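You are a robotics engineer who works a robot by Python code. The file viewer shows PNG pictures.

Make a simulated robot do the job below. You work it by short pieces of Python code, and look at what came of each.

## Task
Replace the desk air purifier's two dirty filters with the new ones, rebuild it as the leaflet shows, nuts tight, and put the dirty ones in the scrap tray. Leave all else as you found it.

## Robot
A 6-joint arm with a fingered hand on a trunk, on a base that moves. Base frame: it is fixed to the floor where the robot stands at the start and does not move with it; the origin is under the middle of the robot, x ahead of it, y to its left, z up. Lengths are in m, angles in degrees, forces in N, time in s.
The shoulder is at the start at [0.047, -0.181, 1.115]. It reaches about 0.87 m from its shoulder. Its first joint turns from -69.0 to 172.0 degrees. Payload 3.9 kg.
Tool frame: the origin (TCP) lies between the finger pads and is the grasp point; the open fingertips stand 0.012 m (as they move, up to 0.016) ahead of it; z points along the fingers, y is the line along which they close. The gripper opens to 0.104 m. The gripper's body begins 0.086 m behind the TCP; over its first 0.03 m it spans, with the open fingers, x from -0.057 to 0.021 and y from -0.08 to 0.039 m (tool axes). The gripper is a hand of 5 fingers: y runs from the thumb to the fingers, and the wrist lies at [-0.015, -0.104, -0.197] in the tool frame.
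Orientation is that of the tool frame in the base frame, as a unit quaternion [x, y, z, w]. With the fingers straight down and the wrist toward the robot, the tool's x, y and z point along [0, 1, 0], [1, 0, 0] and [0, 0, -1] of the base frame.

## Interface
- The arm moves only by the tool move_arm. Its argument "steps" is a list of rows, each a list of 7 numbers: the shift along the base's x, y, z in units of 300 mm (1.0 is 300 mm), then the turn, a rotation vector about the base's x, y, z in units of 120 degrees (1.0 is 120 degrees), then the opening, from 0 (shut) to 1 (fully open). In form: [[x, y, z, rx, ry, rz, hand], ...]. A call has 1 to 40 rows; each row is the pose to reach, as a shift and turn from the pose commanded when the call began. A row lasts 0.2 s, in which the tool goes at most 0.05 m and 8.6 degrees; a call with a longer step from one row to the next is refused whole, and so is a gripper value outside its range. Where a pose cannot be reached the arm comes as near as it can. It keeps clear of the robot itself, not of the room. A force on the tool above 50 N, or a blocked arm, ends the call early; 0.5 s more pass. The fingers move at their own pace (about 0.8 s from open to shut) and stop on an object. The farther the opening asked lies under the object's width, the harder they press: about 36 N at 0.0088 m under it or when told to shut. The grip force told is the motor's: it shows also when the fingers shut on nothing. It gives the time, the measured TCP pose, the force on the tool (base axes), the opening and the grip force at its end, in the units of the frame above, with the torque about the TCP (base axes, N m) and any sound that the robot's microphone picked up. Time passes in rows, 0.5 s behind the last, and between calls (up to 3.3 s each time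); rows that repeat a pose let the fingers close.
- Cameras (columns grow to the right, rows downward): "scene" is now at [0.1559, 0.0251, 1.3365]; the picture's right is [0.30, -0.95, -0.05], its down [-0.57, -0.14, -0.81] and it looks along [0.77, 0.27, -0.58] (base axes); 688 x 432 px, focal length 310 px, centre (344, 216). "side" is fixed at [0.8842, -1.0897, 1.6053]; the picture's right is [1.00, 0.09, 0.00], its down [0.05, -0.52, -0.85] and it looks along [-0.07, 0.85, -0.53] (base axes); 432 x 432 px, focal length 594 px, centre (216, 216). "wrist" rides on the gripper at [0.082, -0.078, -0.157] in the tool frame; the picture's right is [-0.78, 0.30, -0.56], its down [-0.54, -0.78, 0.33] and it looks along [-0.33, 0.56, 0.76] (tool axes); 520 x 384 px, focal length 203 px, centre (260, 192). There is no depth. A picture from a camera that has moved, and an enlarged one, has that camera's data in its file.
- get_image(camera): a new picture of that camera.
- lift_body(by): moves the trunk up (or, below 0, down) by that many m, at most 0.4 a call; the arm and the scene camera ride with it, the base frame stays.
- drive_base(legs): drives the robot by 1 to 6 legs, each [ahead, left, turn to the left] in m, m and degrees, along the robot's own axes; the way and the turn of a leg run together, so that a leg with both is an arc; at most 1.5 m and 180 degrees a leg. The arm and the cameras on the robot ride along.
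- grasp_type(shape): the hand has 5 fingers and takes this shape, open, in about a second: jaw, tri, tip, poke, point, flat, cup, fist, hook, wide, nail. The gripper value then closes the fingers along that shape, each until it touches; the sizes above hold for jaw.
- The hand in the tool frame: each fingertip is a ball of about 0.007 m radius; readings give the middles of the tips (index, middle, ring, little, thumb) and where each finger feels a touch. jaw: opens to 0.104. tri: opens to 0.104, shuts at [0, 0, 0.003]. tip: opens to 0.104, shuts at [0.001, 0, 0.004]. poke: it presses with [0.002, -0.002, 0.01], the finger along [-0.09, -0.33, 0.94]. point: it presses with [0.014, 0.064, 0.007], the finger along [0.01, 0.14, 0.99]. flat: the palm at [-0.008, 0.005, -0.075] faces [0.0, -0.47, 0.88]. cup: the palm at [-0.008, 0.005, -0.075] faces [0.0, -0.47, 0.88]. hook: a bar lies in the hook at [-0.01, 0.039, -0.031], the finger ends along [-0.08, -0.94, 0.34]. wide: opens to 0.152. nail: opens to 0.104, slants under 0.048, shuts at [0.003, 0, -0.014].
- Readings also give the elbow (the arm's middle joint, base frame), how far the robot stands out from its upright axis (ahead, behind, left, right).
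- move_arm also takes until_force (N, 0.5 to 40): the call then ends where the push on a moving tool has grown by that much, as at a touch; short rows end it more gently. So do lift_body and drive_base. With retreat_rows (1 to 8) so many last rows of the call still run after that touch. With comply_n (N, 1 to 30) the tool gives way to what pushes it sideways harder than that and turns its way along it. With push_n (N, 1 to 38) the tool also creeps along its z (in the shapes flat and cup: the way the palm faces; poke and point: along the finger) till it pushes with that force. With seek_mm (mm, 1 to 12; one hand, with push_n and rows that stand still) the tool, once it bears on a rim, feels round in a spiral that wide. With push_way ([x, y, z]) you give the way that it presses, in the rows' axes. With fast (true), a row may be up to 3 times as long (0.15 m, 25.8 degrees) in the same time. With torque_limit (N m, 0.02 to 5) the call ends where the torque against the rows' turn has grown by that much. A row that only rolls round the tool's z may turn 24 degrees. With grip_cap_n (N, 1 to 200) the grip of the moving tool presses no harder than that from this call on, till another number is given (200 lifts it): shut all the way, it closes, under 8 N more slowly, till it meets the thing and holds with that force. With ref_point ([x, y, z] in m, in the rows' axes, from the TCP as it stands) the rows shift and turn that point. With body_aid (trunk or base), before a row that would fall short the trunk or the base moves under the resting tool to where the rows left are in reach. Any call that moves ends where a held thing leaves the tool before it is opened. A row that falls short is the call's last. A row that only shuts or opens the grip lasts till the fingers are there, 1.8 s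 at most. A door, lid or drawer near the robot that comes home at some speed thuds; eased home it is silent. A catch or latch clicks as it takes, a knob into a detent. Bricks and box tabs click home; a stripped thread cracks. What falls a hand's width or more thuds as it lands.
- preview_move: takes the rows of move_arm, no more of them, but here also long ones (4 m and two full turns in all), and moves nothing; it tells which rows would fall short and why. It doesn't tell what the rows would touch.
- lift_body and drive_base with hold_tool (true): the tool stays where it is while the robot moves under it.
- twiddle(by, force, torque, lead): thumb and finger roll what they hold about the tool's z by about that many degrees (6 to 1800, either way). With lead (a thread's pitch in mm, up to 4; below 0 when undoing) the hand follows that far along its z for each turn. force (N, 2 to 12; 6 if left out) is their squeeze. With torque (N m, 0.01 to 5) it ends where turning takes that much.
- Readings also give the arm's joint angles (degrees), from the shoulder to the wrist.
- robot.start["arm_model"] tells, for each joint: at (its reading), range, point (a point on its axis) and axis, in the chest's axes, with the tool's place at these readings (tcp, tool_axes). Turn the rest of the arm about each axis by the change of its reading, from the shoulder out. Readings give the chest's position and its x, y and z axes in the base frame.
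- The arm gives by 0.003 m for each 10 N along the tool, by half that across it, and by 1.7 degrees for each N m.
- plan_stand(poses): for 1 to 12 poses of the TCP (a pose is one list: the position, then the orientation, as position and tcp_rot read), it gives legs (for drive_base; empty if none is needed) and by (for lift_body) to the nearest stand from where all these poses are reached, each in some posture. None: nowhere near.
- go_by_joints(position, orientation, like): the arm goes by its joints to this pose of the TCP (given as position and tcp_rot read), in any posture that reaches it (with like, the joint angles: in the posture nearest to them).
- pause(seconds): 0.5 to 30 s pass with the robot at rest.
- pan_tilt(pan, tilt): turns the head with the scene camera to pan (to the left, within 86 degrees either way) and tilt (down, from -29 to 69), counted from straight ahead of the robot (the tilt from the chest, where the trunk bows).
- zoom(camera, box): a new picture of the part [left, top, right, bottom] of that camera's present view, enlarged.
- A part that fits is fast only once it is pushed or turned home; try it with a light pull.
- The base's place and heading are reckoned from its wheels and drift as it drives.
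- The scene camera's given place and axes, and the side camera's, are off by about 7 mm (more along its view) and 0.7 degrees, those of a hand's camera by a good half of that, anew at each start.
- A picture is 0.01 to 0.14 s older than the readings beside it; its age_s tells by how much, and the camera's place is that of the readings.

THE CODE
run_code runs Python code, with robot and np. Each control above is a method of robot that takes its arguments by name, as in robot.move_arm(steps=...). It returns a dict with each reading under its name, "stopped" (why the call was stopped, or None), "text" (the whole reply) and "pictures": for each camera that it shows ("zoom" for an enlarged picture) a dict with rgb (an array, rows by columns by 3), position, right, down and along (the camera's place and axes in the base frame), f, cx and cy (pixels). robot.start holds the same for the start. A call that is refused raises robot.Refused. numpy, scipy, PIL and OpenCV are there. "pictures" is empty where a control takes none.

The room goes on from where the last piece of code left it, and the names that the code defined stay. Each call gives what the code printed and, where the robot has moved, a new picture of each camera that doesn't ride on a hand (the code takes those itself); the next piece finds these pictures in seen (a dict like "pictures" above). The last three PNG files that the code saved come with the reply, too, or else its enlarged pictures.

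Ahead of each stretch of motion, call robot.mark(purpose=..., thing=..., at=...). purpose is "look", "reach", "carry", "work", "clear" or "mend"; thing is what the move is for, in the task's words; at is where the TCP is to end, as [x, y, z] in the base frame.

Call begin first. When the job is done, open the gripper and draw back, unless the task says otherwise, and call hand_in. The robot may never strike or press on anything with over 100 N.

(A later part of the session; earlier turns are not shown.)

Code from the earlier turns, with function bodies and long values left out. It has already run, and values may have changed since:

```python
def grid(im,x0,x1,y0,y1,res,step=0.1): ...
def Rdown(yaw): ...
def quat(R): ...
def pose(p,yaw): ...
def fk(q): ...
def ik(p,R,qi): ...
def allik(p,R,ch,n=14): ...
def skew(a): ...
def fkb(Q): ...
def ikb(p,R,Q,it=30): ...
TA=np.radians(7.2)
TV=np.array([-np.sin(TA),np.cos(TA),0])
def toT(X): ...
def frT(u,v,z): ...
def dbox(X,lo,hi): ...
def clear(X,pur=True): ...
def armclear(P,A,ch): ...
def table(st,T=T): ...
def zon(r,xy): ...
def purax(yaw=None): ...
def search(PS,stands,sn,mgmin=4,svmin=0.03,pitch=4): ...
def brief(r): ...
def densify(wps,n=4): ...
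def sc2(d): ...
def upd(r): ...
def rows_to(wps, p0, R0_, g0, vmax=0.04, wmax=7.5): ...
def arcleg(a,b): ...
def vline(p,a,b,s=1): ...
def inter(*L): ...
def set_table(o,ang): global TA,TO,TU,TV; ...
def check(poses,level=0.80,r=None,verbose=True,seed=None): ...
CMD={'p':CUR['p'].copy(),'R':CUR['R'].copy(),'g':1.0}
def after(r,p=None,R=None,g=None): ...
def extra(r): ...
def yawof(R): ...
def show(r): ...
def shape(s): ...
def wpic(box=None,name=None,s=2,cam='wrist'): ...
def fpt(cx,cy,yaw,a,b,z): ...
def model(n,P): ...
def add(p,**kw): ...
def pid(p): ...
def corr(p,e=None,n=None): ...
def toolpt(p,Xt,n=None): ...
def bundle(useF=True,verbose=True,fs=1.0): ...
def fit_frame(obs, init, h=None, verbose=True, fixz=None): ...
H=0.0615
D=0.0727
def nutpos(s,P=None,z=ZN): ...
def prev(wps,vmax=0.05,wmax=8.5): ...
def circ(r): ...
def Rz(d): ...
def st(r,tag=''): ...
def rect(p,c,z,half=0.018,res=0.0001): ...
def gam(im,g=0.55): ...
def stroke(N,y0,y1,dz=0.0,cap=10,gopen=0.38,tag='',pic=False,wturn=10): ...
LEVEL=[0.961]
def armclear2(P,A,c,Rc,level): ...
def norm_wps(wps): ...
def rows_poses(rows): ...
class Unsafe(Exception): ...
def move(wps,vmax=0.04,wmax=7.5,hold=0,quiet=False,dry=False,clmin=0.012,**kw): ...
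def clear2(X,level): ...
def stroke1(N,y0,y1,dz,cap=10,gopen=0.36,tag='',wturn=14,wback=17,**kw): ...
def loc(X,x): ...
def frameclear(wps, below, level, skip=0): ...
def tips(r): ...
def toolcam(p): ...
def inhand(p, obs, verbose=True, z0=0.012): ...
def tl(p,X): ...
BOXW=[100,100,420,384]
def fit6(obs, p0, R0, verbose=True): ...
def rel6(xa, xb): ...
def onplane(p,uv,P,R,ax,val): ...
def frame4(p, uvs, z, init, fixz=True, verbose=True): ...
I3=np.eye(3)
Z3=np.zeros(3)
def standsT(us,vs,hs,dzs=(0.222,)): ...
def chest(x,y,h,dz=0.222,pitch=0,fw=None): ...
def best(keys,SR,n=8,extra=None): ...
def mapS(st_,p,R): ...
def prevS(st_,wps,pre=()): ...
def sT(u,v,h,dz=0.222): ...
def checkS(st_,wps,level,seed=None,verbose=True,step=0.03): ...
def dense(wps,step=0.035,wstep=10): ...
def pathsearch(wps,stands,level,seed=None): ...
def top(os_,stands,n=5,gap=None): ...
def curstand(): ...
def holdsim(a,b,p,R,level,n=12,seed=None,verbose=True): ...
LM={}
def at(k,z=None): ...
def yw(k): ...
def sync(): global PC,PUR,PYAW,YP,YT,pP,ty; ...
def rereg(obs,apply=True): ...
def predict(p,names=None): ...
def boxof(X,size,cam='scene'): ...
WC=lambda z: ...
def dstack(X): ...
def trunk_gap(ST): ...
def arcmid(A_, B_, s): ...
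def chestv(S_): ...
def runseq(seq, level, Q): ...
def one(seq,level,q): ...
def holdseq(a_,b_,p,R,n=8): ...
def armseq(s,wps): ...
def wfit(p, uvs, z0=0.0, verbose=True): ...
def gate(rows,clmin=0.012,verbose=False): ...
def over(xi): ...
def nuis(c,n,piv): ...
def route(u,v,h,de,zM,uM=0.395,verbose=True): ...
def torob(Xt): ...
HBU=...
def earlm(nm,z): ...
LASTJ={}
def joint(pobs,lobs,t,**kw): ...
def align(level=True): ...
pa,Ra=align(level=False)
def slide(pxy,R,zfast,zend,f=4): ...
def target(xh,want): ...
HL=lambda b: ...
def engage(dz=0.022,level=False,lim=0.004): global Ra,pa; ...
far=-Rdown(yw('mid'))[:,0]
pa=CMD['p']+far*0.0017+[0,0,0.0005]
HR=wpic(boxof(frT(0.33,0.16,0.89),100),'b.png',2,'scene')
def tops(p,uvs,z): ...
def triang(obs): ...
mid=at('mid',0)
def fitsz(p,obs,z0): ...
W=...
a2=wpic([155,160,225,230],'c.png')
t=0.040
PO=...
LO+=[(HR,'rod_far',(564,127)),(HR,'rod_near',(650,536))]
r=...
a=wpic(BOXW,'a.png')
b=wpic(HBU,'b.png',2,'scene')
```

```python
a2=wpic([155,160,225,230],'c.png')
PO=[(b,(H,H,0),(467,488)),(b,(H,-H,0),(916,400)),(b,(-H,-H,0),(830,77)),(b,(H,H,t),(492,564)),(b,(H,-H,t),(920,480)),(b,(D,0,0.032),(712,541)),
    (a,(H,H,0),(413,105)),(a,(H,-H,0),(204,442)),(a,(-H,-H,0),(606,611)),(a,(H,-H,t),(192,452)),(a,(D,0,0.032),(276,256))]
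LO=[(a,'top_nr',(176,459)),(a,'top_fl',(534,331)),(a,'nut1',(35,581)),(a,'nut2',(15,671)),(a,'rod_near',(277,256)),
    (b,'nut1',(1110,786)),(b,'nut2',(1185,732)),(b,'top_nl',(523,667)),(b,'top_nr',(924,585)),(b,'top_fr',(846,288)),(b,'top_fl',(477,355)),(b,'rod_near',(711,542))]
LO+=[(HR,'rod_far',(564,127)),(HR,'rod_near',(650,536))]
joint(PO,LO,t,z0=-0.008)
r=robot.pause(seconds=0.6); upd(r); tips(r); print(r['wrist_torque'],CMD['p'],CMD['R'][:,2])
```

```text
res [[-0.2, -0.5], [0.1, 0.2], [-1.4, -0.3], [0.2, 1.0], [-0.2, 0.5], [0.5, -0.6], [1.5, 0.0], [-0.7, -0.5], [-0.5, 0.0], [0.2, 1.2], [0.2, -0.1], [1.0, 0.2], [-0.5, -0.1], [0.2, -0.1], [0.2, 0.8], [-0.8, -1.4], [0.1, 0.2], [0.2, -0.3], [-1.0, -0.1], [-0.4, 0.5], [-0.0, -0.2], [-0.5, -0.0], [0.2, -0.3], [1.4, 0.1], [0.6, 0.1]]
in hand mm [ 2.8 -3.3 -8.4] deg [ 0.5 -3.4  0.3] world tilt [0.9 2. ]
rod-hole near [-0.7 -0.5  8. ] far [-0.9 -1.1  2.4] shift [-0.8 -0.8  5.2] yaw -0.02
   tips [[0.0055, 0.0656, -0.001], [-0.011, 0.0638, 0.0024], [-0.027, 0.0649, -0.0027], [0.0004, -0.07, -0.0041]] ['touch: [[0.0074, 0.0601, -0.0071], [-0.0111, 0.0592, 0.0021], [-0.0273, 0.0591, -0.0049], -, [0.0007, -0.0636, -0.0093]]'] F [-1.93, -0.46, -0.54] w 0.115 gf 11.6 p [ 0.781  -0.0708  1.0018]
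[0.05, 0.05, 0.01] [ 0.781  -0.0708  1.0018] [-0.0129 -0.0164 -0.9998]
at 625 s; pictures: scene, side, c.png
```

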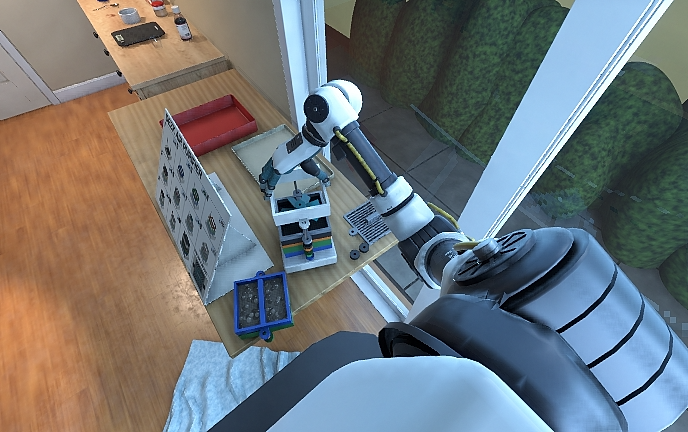

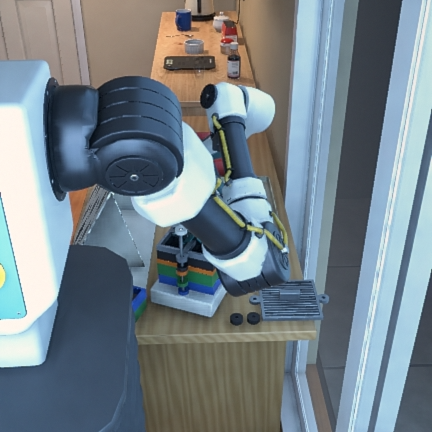

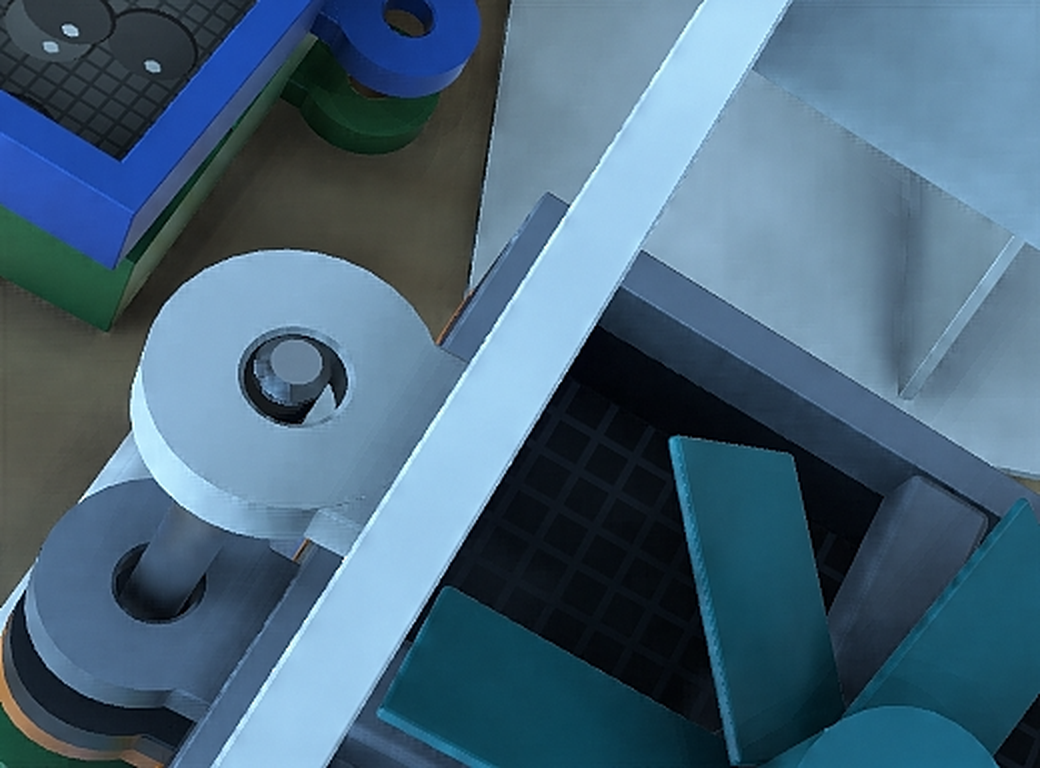

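```python
pa=CMD['p']+[-0.0013,-0.0008,0]; Ra=CMD['R'].copy()
r=move([(pa,Ra),(pa-[0,0,0.014],Ra)],vmax=0.002,until_force=3,hold=2); tips(r)
a=wpic(BOXW,'a.png'); b=wpic(HBU,'b.png',2,'scene')
```

```text
t 627.7 p [ 0.7803 -0.0716  0.988 ] yaw 160.5 z-axis [-0.013 -0.019 -1.   ] F [0.2, 1.0, -0.7] T [0.02, -0.03, 0.04] w 0.1161 gf 11.9 q [20.6, 25.8, 0.0, 102.6, 60.5, -99.1, -46.0]
    mean force: [0.27, -0.14, -0.69]
    fingertips: [[0.0055, 0.0656, -0.001], [-0.011, 0.0638, 0.0024], [-0.0284, 0.0643, -0.0032], [-0.0437, 0.055, -0.0182], [0.0004, -0.07, -0.0041]]
    touch: [[0.0074, 0.0595, -0.008], [-0.0113, 0.0586, 0.0025], [-0.0278, 0.059, -0.0054], -, [0.0001, -0.0635, -0.0085]]
    joints allow a turn about the tool's z of: [110.0, -20.0]
   tips [[0.0055, 0.0656, -0.001], [-0.011, 0.0638, 0.0024], [-0.0284, 0.0643, -0.0032], [0.0004, -0.07, -0.0041]] ['touch: [[0.0074, 0.0595, -0.008], [-0.0113, 0.0586, 0.0025], [-0.0278, 0.059, -0.0054], -, [0.0001, -0.0635, -0.0085]]'] F [0.27, -0.14, -0.69] w 0.1161 gf 11.9 p [ 0.7803 -0.0716  0.988 ]
at 628 s; pictures: scene, side, a.png, b.png
```

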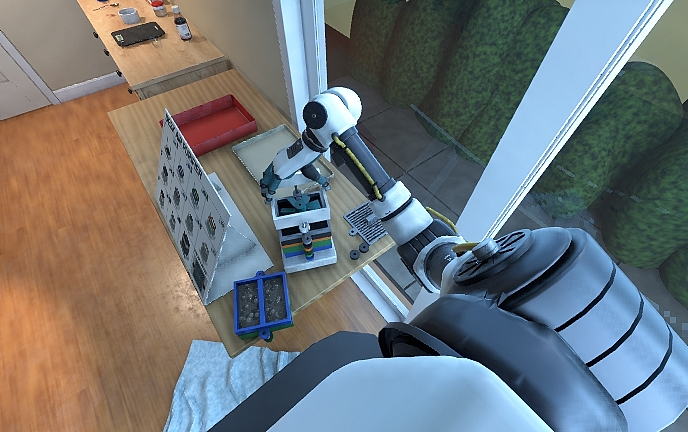

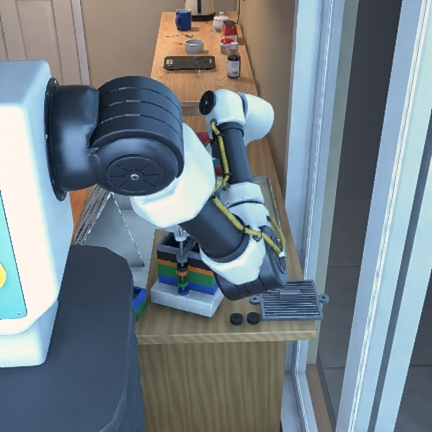

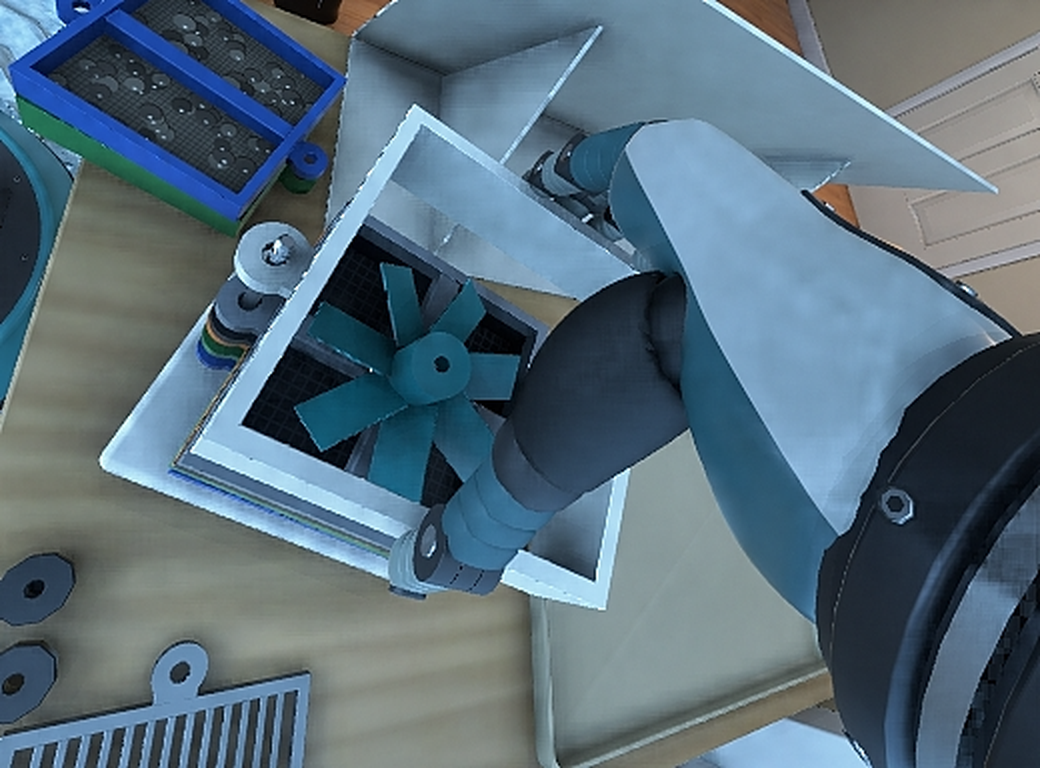

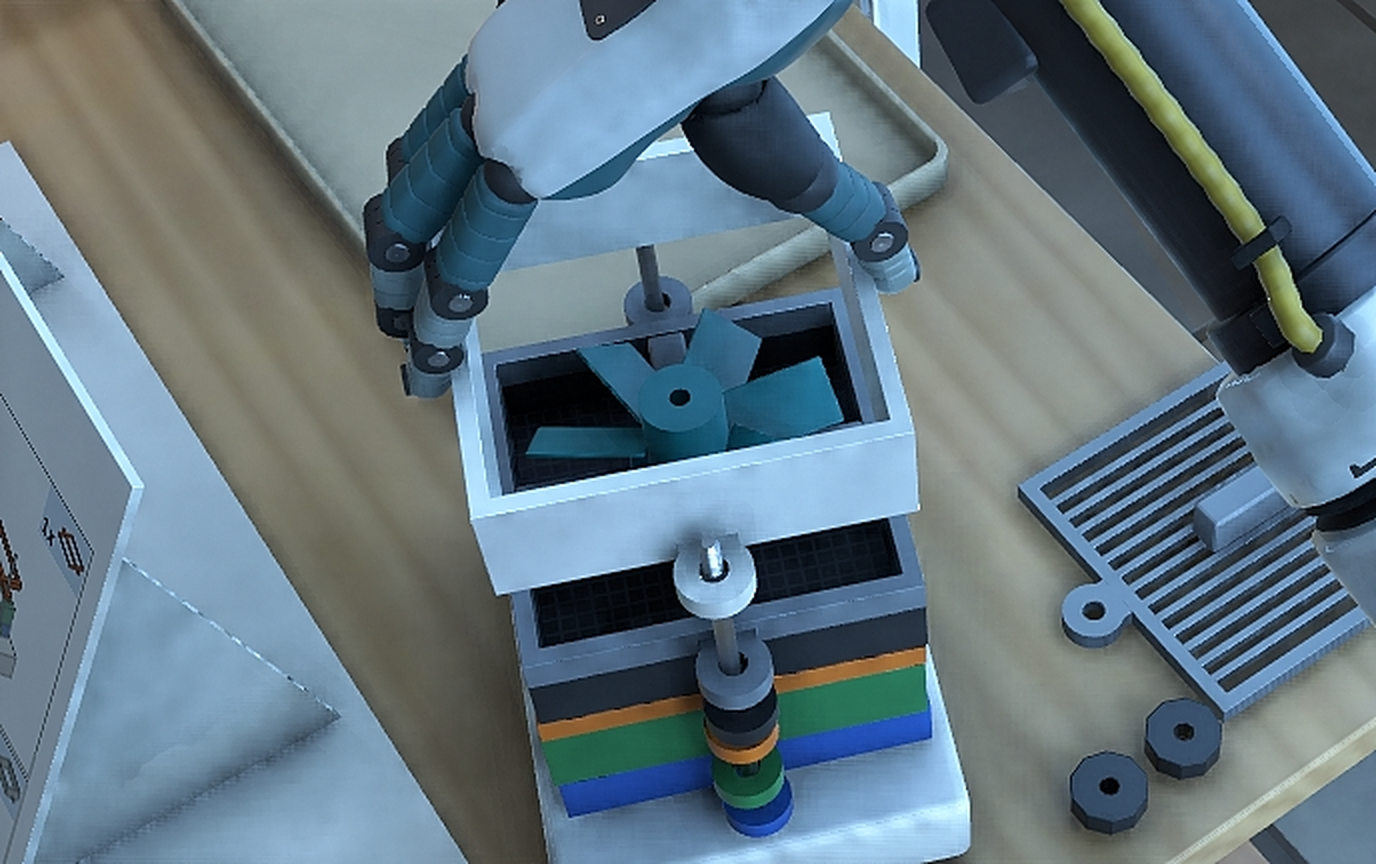

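```python
r=move([(pa*[1,1,0]+[0,0,0.962],Ra)],vmax=0.005,until_force=2.5,quiet=True); tips(r)
if not r['stopped']:
    r=move([(pa*[1,1,0]+[0,0,0.939],Ra)],vmax=0.004,until_force=4); tips(r)
a=wpic(BOXW,'a.png'); b=wpic(HBU,'b.png',2,'scene'); c=wpic([145,205,235,295],'c.png',2,'side')
```

```text
tips [[0.0055, 0.0656, -0.001], [-0.011, 0.0638, 0.0024], [-0.0268, 0.0646, -0.0031], [0.0004, -0.07, -0.0041]] ['touch: [[0.0062, 0.0605, -0.0078], [-0.0107, 0.0591, 0.0019], [-0.027, 0.0587, -0.0053], -, [0.0002, -0.064, -0.0089]]'] F [-0.4, 0.0, -1.9] w 0.1164 gf 12.2 p [ 0.7806 -0.0704  0.9617]
t 631.1 p [ 0.7796 -0.0715  0.9446] yaw 160.5 z-axis [-0.013 -0.019 -1.   ] F [0.1, 0.1, 0.0] T [-0.01, 0.07, 0.0] w 0.1166 gf 11.8 q [18.6, 23.5, 0.0, 97.7, 57.5, -95.3, -51.5]
    fingertips: [[0.0055, 0.0656, -0.001], [-0.01, 0.0645, 0.0028], [-0.0268, 0.0646, -0.0031], [-0.0437, 0.055, -0.0182], [0.0004, -0.07, -0.0041]]
    touch: [[0.0056, 0.0596, -0.0076], [-0.0105, 0.0611, 0.0011], [-0.0271, 0.0585, -0.0046], -, [0.0002, -0.0645, -0.0088]]
    joints allow a turn about the tool's z of: [120.0, -30.0]
    stopped in row 6: the force on the tool changed by as much as was asked; the commanded pose now lies on the row's line, as far along as the tool got
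   tips [[0.0055, 0.0656, -0.001], [-0.01, 0.0645, 0.0028], [-0.0268, 0.0646, -0.0031], [0.0004, -0.07, -0.0041]] ['touch: [[0.0056, 0.0596, -0.0076], [-0.0105, 0.0611, 0.0011], [-0.0271, 0.0585, -0.0046], -, [0.0002, -0.0645, -0.0088]]'] F [0.1, 0.1, 0.0] w 0.1166 gf 11.8 p [ 0.7796 -0.0715  0.9446]
at 631 s; pictures: scene, side, a.png, b.png, c.png
```

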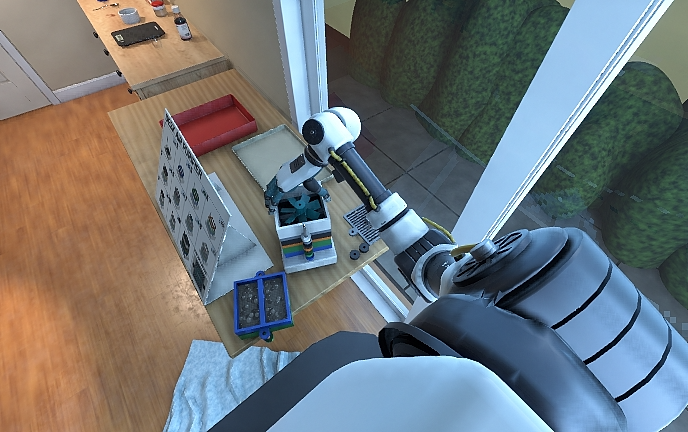

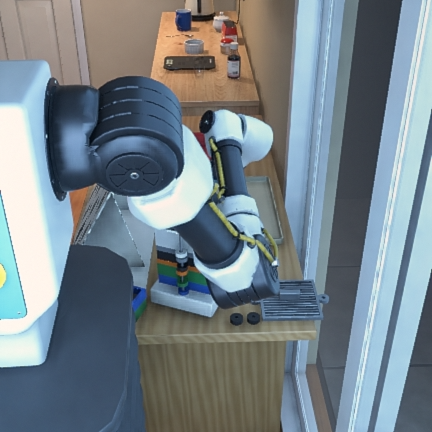

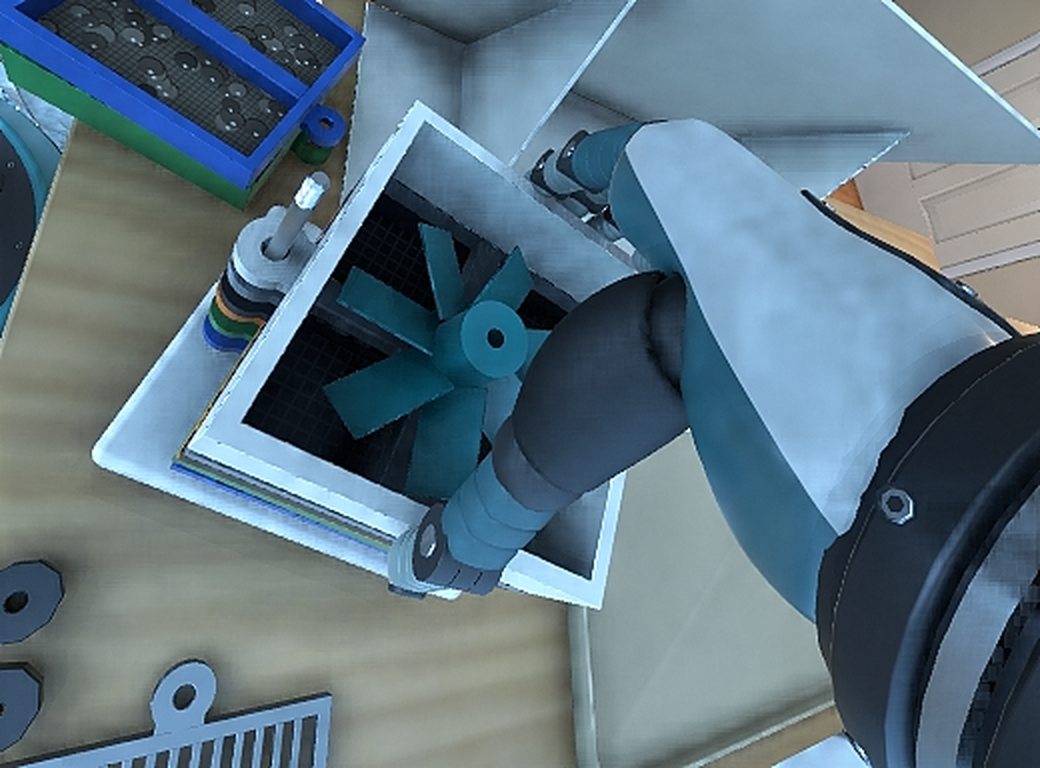

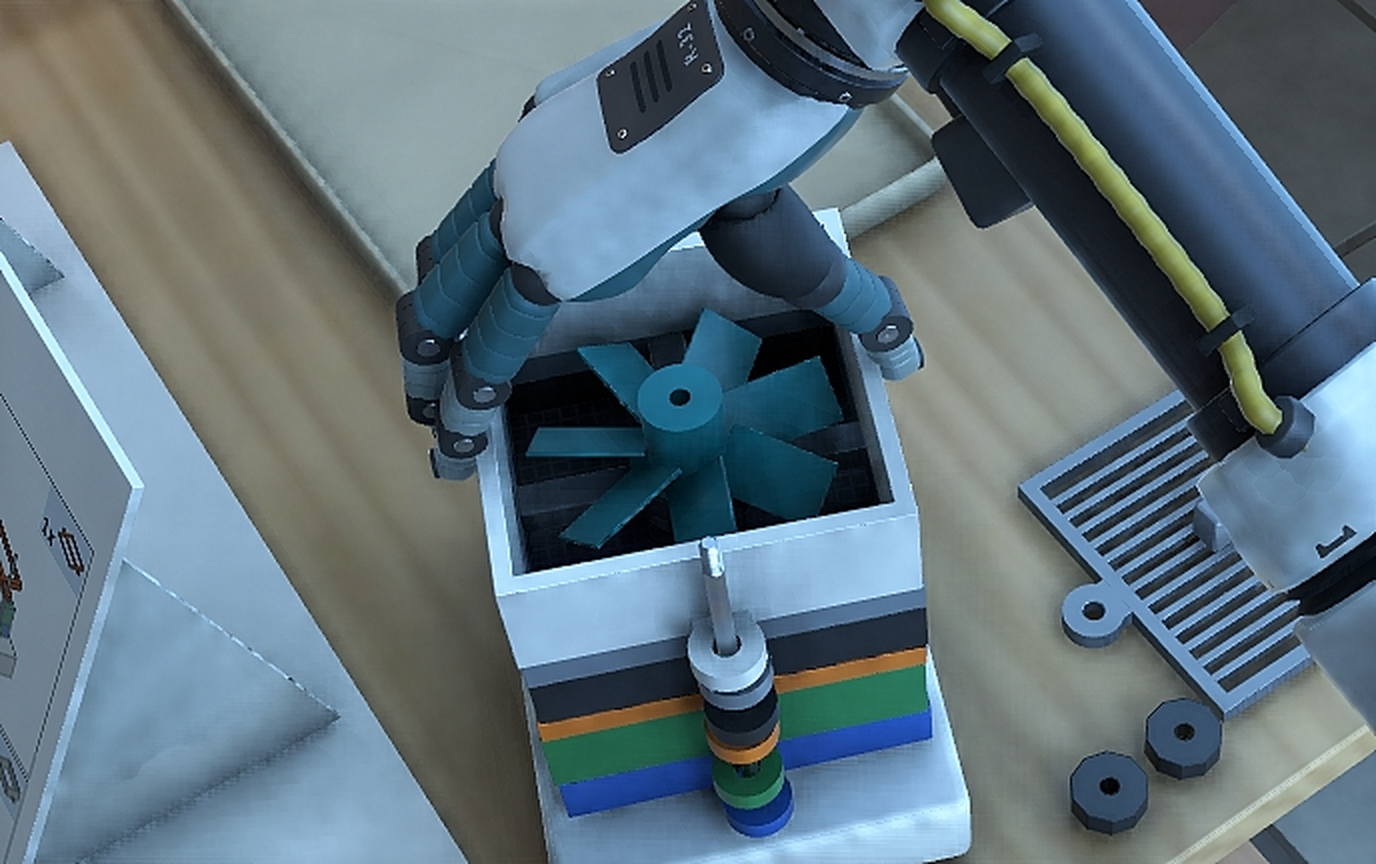

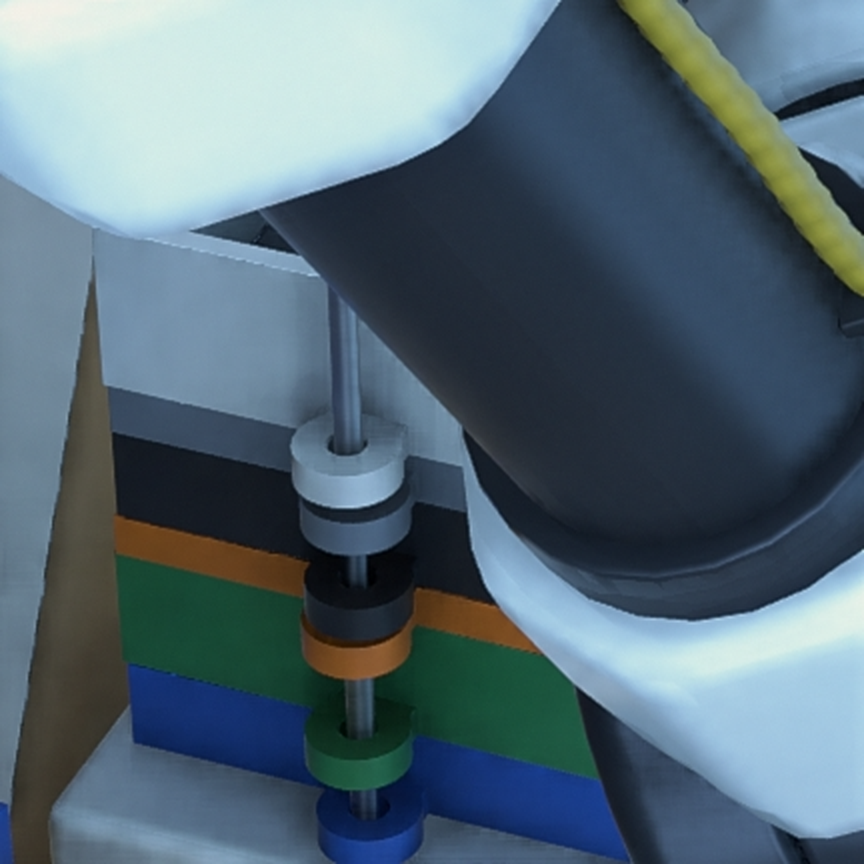

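```python
S=[toT(onplane(b,uv,Z3,I3,2,0.787)) for uv in [(1019,489),(1227,708),(1093,610)]]; print(np.round(S,4))
print([toT(onplane(a,uv,Z3,I3,2,0.787)).round(4) for uv in [(184,696),(332,697)]])
LEVEL[0]=0.955
YT=90+np.degrees(TA); G=frT(0.4981,0.0915,0.8005)
p0=CMD['p'].copy(); Rr=CMD['R'].copy()
W0=[(p0,Rr,0.92),(p0*[1,1,0]+[0,0,0.982],Rdown(160),0.92)]
W=[(frT(0.325,0.16,0.997),Rdown(150),0.92),(frT(0.39,0.18,0.995),Rdown(125),0.92),(frT(0.465,0.205,0.975),Rdown(99),0.9),(frT(0.495,0.175,0.905),Rdown(YT),0.8),(G+TV*0.03+[0,0,0.06],Rdown(YT),0.75)]
move(W0+W+[(G,Rdown(YT))],dry='v')
```

```text
[[0.4366 0.1521 0.787 ]
 [0.438  0.0312 0.787 ]
 [0.4255 0.0924 0.787 ]]
[array([0.4241, 0.0929, 0.787 ]), array([0.4367, 0.1549, 0.787 ])]
[0.301 0.151 0.945] [ 19.  24.   0.  97.  58. -95. -52.] elT [ 0.37 -0.18  1.07] err 0.000 cl 0.102 mg 20 sv 0.105
[0.301 0.151 0.982] [ 20.  26.   0. 102.  59. -98. -47.] elT [ 0.38 -0.17  1.07] err 0.000 cl 0.110 mg 17 sv 0.098
[0.313 0.156 0.99 ] [ 19.  28.   0. 103.  59. -95. -43.] elT [ 0.39 -0.18  1.08] err 0.000 cl 0.098 mg 20 sv 0.096
[0.325 0.16  0.997] [ 19.  30.   0. 104.  59. -93. -38.] elT [ 0.4  -0.18  1.08] err 0.000 cl 0.087 mg 22 sv 0.093
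[0.341 0.165 0.996] [ 18.  32.   0. 104.  58. -89. -34.] elT [ 0.41 -0.19  1.09] err 0.000 cl 0.077 mg 26 sv 0.092
[0.358 0.17  0.996] [ 17.  34.   0. 104.  56. -86. -29.] elT [ 0.42 -0.19  1.09] err 0.000 cl 0.068 mg 29 sv 0.090
[0.374 0.175 0.996] [ 16.  35.   0. 103.  54. -83. -24.] elT [ 0.43 -0.2   1.09] err 0.000 cl 0.061 mg 32 sv 0.090
[0.39  0.18  0.995] [ 15.  36.   0. 102.  52. -80. -19.] elT [ 0.43 -0.2   1.1 ] err 0.000 cl 0.056 mg 35 sv 0.089
[0.409 0.186 0.99 ] [ 15.  37.   0. 101.  49. -78. -15.] elT [ 0.44 -0.2   1.1 ] err 0.000 cl 0.053 mg 37 sv 0.090
[0.428 0.192 0.985] [ 15.  37.   0.  99.  45. -75. -10.] elT [ 0.44 -0.2   1.1 ] err 0.000 cl 0.052 mg 40 sv 0.092
[0.446 0.199 0.98 ] [ 15.  37.   0.  96.  42. -73.  -5.] elT [ 0.44 -0.2   1.1 ] err 0.000 cl 0.053 mg 42 sv 0.094
[0.465 0.205 0.975] [ 16.  37.   0.  93.  38. -72.  -1.] elT [ 0.44 -0.2   1.1 ] err 0.000 cl 0.055 mg 43 sv 0.097
[0.475 0.195 0.952] [ 13.  37.   0.  92.  37. -68.   0.] elT [ 0.44 -0.21  1.09] err 0.000 cl 0.052 mg 47 sv 0.098
[0.485 0.185 0.928] [ 10.  37.   0.  91.  37. -64.   1.] elT [ 0.44 -0.22  1.09] err 0.000 cl 0.047 mg 51 sv 0.100
[0.495 0.175 0.905] [  8.  37.   0.  89.  36. -60.   2.] elT [ 0.44 -0.24  1.09] err 0.000 cl 0.040 mg 55 sv 0.101
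[0.497 0.148 0.883] [  1.  39.   0.  91.  37. -55.   4.] elT [ 0.45 -0.26  1.09] err 0.000 cl 0.038 mg 53 sv 0.098
[0.498 0.121 0.86 ] [ -5.  40.   0.  93.  37. -51.   6.] elT [ 0.46 -0.29  1.09] err 0.000 cl 0.037 mg 51 sv 0.092
[0.498 0.106 0.83 ] [ -7.  38.   0.  90.  36. -47.   4.] elT [ 0.45 -0.3   1.08] err 0.000 cl 0.037 mg 54 sv 0.087
[0.498 0.091 0.8  ] [ -8.  36.   0.  87.  36. -43.   1.] elT [ 0.44 -0.31  1.08] err 0.000 cl 0.037 mg 57 sv 0.082
True err 0.0000 cl 0.037 mg 17.3 sv 0.082 | every row is in reach 19 rows
at 631 s; pictures: scene, side
```

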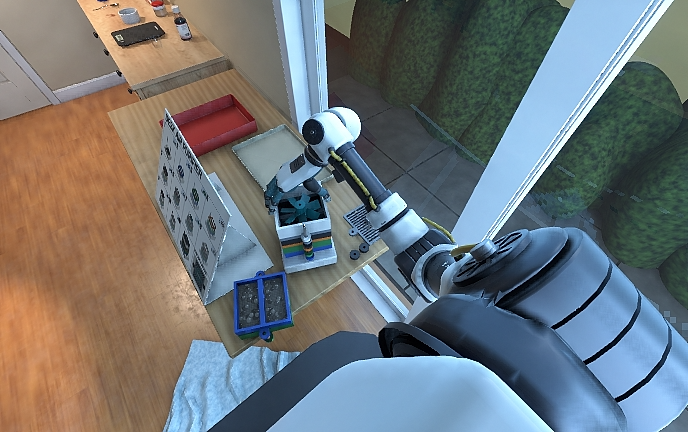

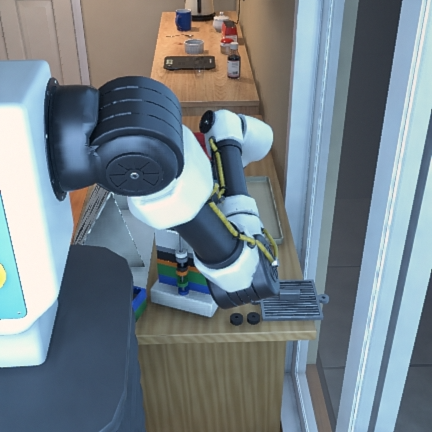

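```python
robot.mark(purpose='clear',thing='white shroud',at=[float(p0[0]),float(p0[1]),0.982])
r=move(W0,quiet=True)
robot.mark(purpose='reach',thing='grille',at=[float(v) for v in G])
r=move(W,quiet=True)
r=shape('tri')
a=wpic(BOXW,'a.png'); b=wpic(HBU,'b.png',2,'scene')
```

```text
t 637.6 p [ 0.9788 -0.0887  0.861 ] yaw 93.4 z-axis [-0.008 -0.004 -1.   ] F [-0.1, -0.6, -0.1] T [-0.03, -0.01, 0.01] w 0.0994 gf 0.1 q [-4.9, 40.3, 0.0, 93.7, 36.5, -51.2, 6.4]
    fingertips: [[0.0092, 0.0584, 0.0033], [-0.0091, 0.0583, 0.0045], [-0.0245, -0.0069, -0.0501], [-0.0366, -0.009, -0.0569], [-0.0013, -0.0582, 0.0017]]
at 638 s; pictures: scene, side, a.png, b.png
```

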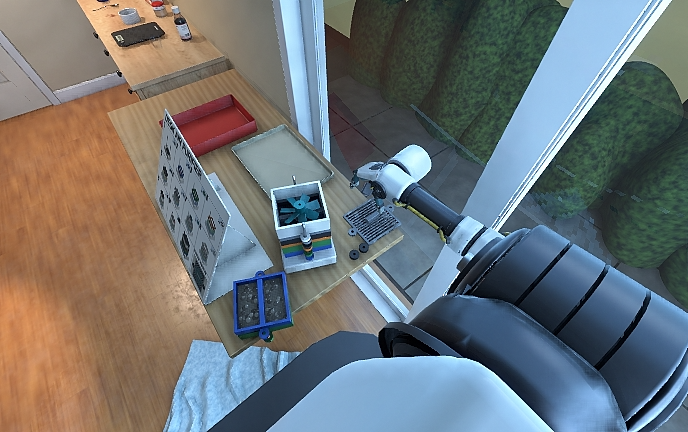

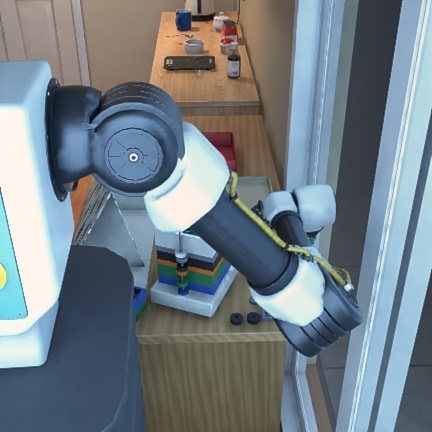

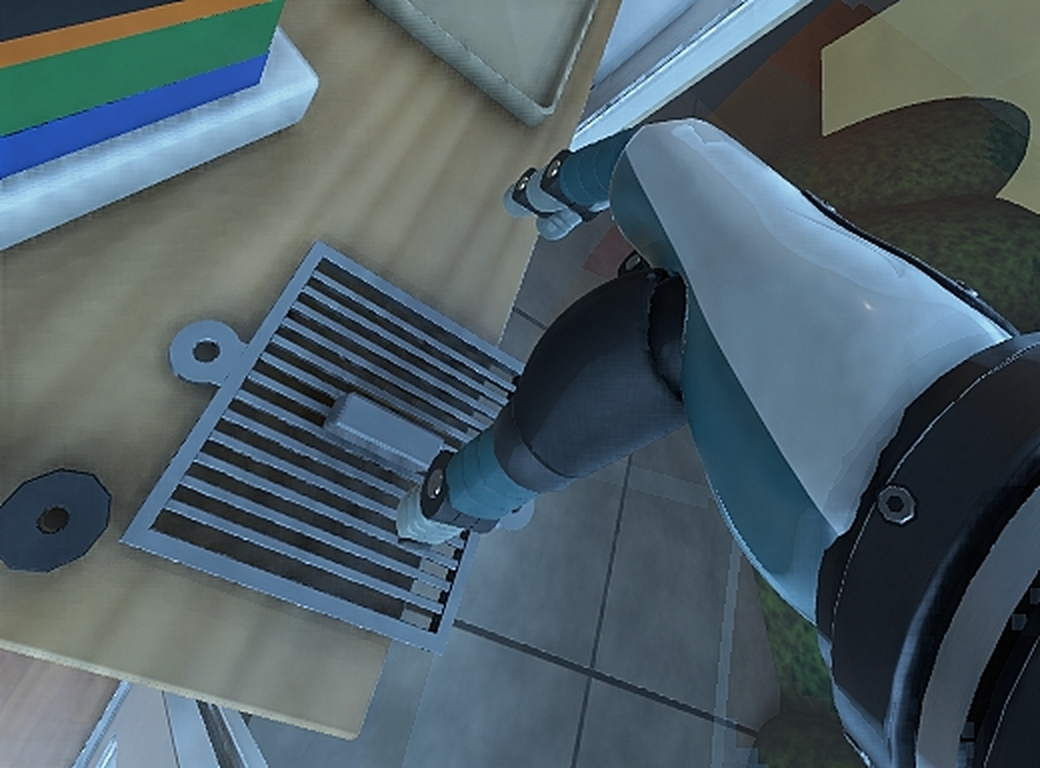

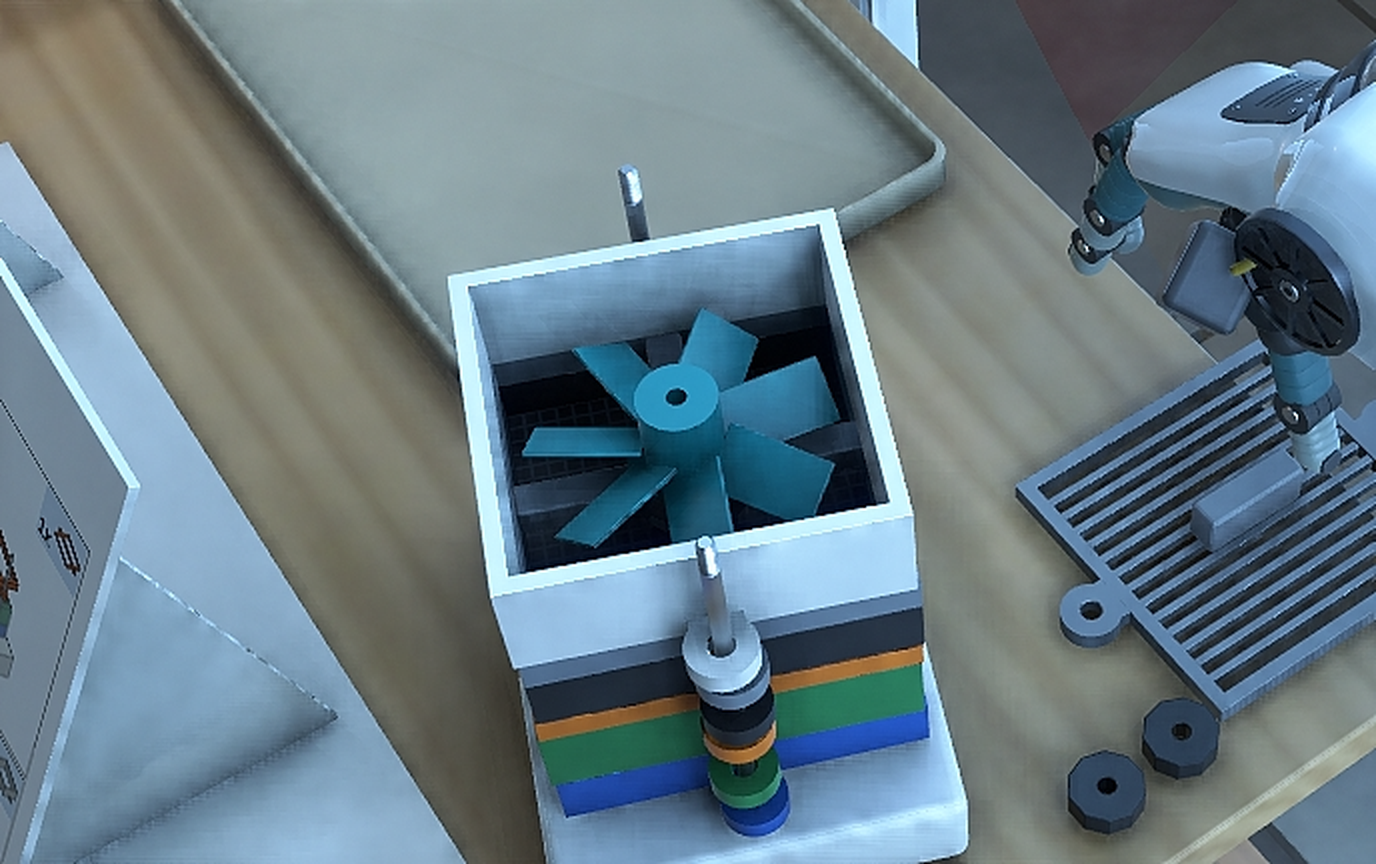

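```python
HR2=b; tops(b,[(491,598),(912,516),(834,208),(448,276)],0.954)
xh=wfit(a,[(319,239),(122,541),(442,653)],0.07)
Gt,yt=target(xh,(0.0003,-0.0015,0.0125)); print(toT(Gt),yt,toT(G),YT)
pts=[toT(onplane(a,uv,Z3,I3,2,0.787)) for uv in [(319,239),(122,541),(442,653),(206,351)]]; print(np.round(pts,4))
```

```text
tool mm [  0.6 -29.6  74.3] deg 0.6 res [-0.8  0.9 -0.2 -1.1  1.   0.5]
[0.4973 0.0931 0.7988] 92.7779424850388 [0.4981 0.0915 0.8005] 93.337585636483
[[0.4364 0.1556 0.787 ]
 [0.4355 0.0313 0.787 ]
 [0.5578 0.0306 0.787 ]
 [0.4241 0.0931 0.787 ]]
at 638 s; pictures: none, as the robot has not moved
```

```python
G=frT(0.4972,0.0937,0.8003); YT=92.9
r=move([(G+[0,0,0.03],Rdown(YT),0.45),(G+[0,0,0.012],Rdown(YT),0.36),(G,Rdown(YT),0.34)],vmax=0.02,hold=1,quiet=True); tips(r)
r=move([(G,Rdown(YT),0.0)],hold=1,grip_cap_n=14,quiet=True); tips(r)
robot.mark(purpose='carry',thing='grille',at=[float(mid[0]),float(mid[1]),0.9745])
r=move([(G+[0,0,0.015],Rdown(YT)),(G+TV*0.01+[0,0,0.05],Rdown(YT))],vmax=0.018,hold=1,quiet=True); tips(r)
a=wpic(BOXW,'a.png'); b=wpic(boxof(G+[0,0,0.03],70),'b.png',2,'scene')
```

```text
tips [[0.0083, 0.0222, 0.0038], [-0.0091, 0.0226, 0.0034], [-0.0255, -0.0067, -0.0558], [-0.0002, -0.0248, 0.0013]] [] F [-1.1, 0.9, -0.3] w 0.0364 gf 0.0 p [ 0.979  -0.1185  0.8004]
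   tips [[0.0095, 0.0087, 0.0035], [-0.0095, 0.0095, 0.0039], [-0.025, -0.0076, -0.0608], [-0.0003, -0.0144, 0.0033]] ['touch: [[0.0088, 0.0039, 0.0038], [-0.0091, 0.0042, 0.0041], -, -, [0.0004, -0.0103, 0.0027]]'] F [-0.32, 0.24, -0.04] w 0.0084 gf 14.8 p [ 0.9795 -0.1189  0.8016]
   tips [[0.0095, 0.0087, 0.0035], [-0.0095, 0.0095, 0.0039], [-0.0247, -0.0042, -0.0658], [-0.0003, -0.0144, 0.0033]] ['touch: [[0.0091, 0.004, 0.0036], [-0.0091, 0.0041, 0.0039], -, -, [0.0003, -0.0097, 0.0032]]'] F [-1.0, 0.0, 0.1] w 0.0083 gf 14.2 p [ 0.9806 -0.1096  0.8509]
at 642 s; pictures: scene, side, a.png, b.png
```

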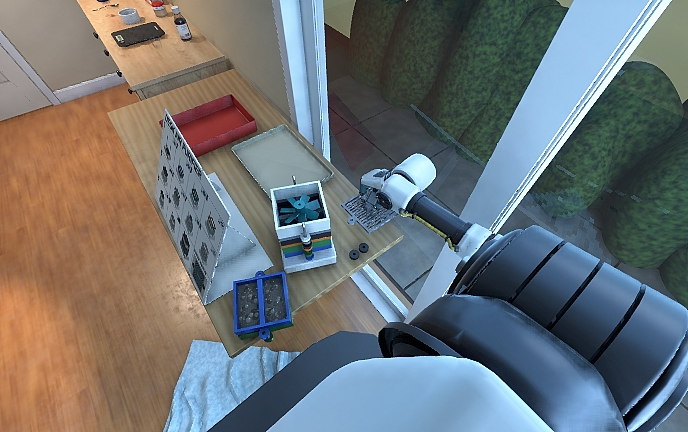

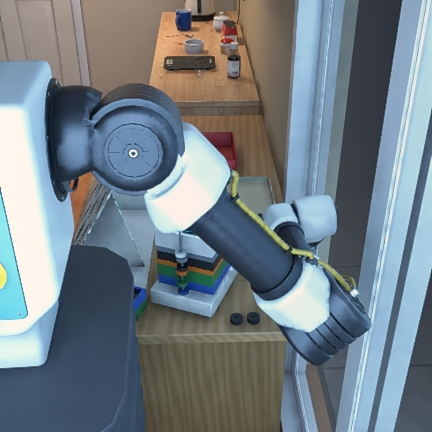

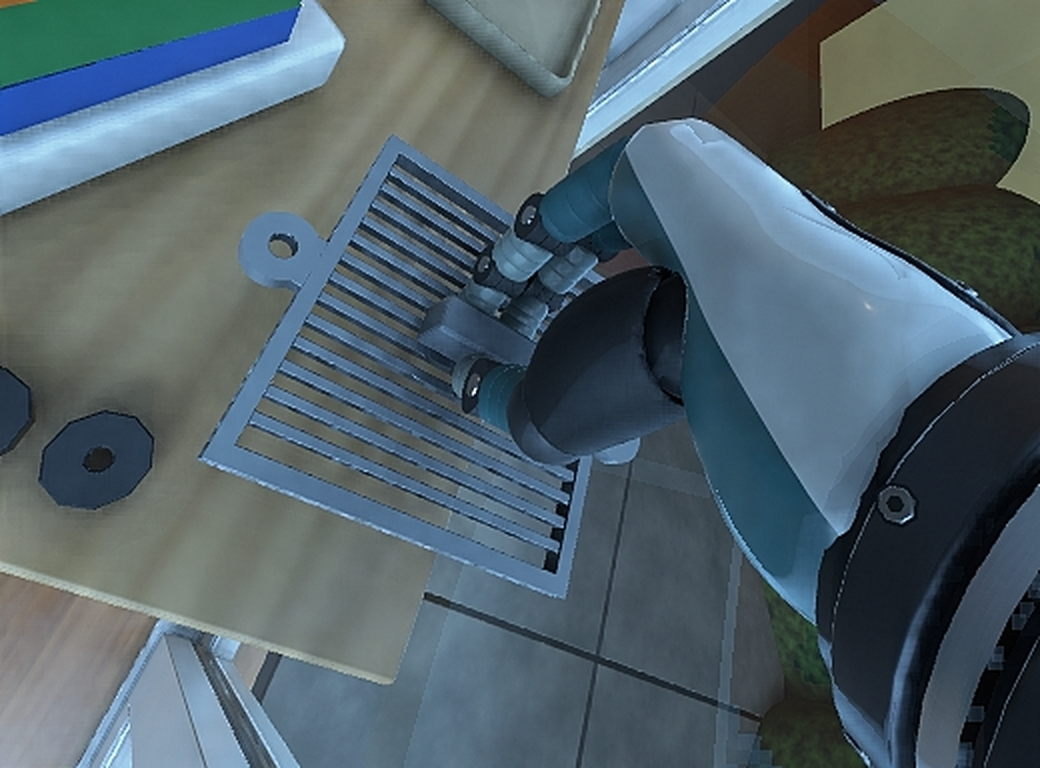

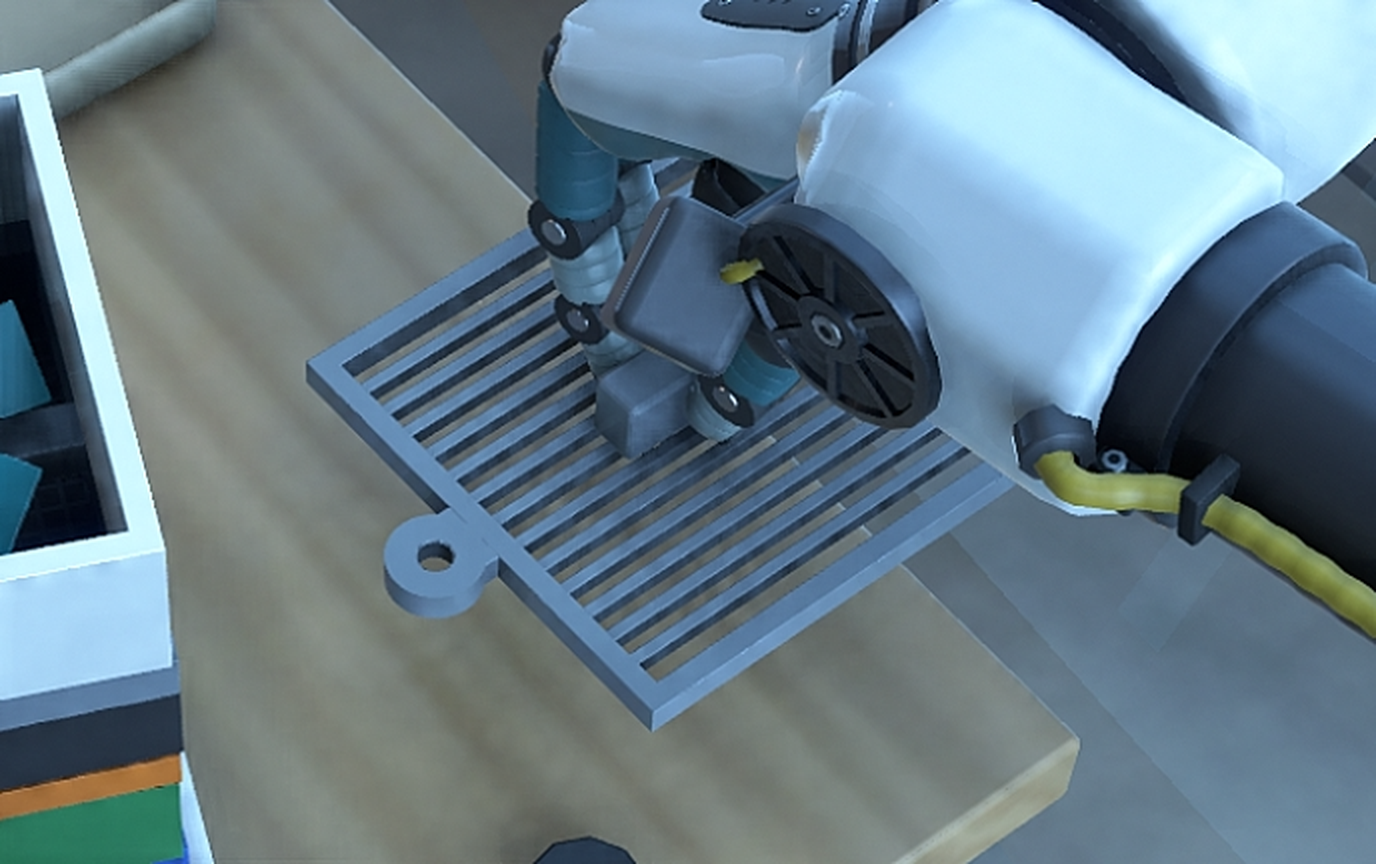

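```python
xi=wfit(a,[(393,135),(203,456),(563,598)],0.013)
Pm,ym=over(xi); below=xi[2]+0.007; print(Pm,ym,below)
zc=0.9755+0.0055+below
W=[(frT(0.49,0.165,0.92),Rdown(96)),(frT(0.472,0.205,0.992),Rdown(105)),(frT(0.43,0.205,1.015),Rdown(120)),(frT(0.37,0.18,1.014),Rdown(139)),(Pm+[0,0,1.011],Rdown(ym)),(Pm+[0,0,zc],Rdown(ym))]
ok=move(W,dry=True); fc=frameclear(W[:-1],below,0.955); print(fc)
assert ok and fc>0.009 and np.abs(xi[:2]).max()<0.006
r=move(W,vmax=0.035,wmax=6.5,hold=2); tips(r)
a=wpic(BOXW,'a.png'); b=wpic(HBU,'b.png',2,'scene'); a2=wpic([155,160,225,230],'c.png'); predict(a); predict(b); predict(a2)
```

```text
tool mm [-0.7 -3.2 14. ] deg -1.0 res [ 1.2 -0.4 -0.3  0.8 -0.6 -0.7]
[ 0.7798 -0.0735  0.    ] 159.17312170878222 0.020979753057716283
True err 0.0000 cl 0.036 mg 15.1 sv 0.089 | every row is in reach 15 rows
0.007967154825724828
Traceback (most recent call last):
  File "code202", line 6, in <module>
    assert ok and fc>0.009 and np.abs(xi[:2]).max()<0.006
           ^^^^^^^^^^^^^^^^^^^^^^^^^^^^^^^^^^^^^^^^^^^^^^
AssertionError
at 642 s; pictures: scene, side
```

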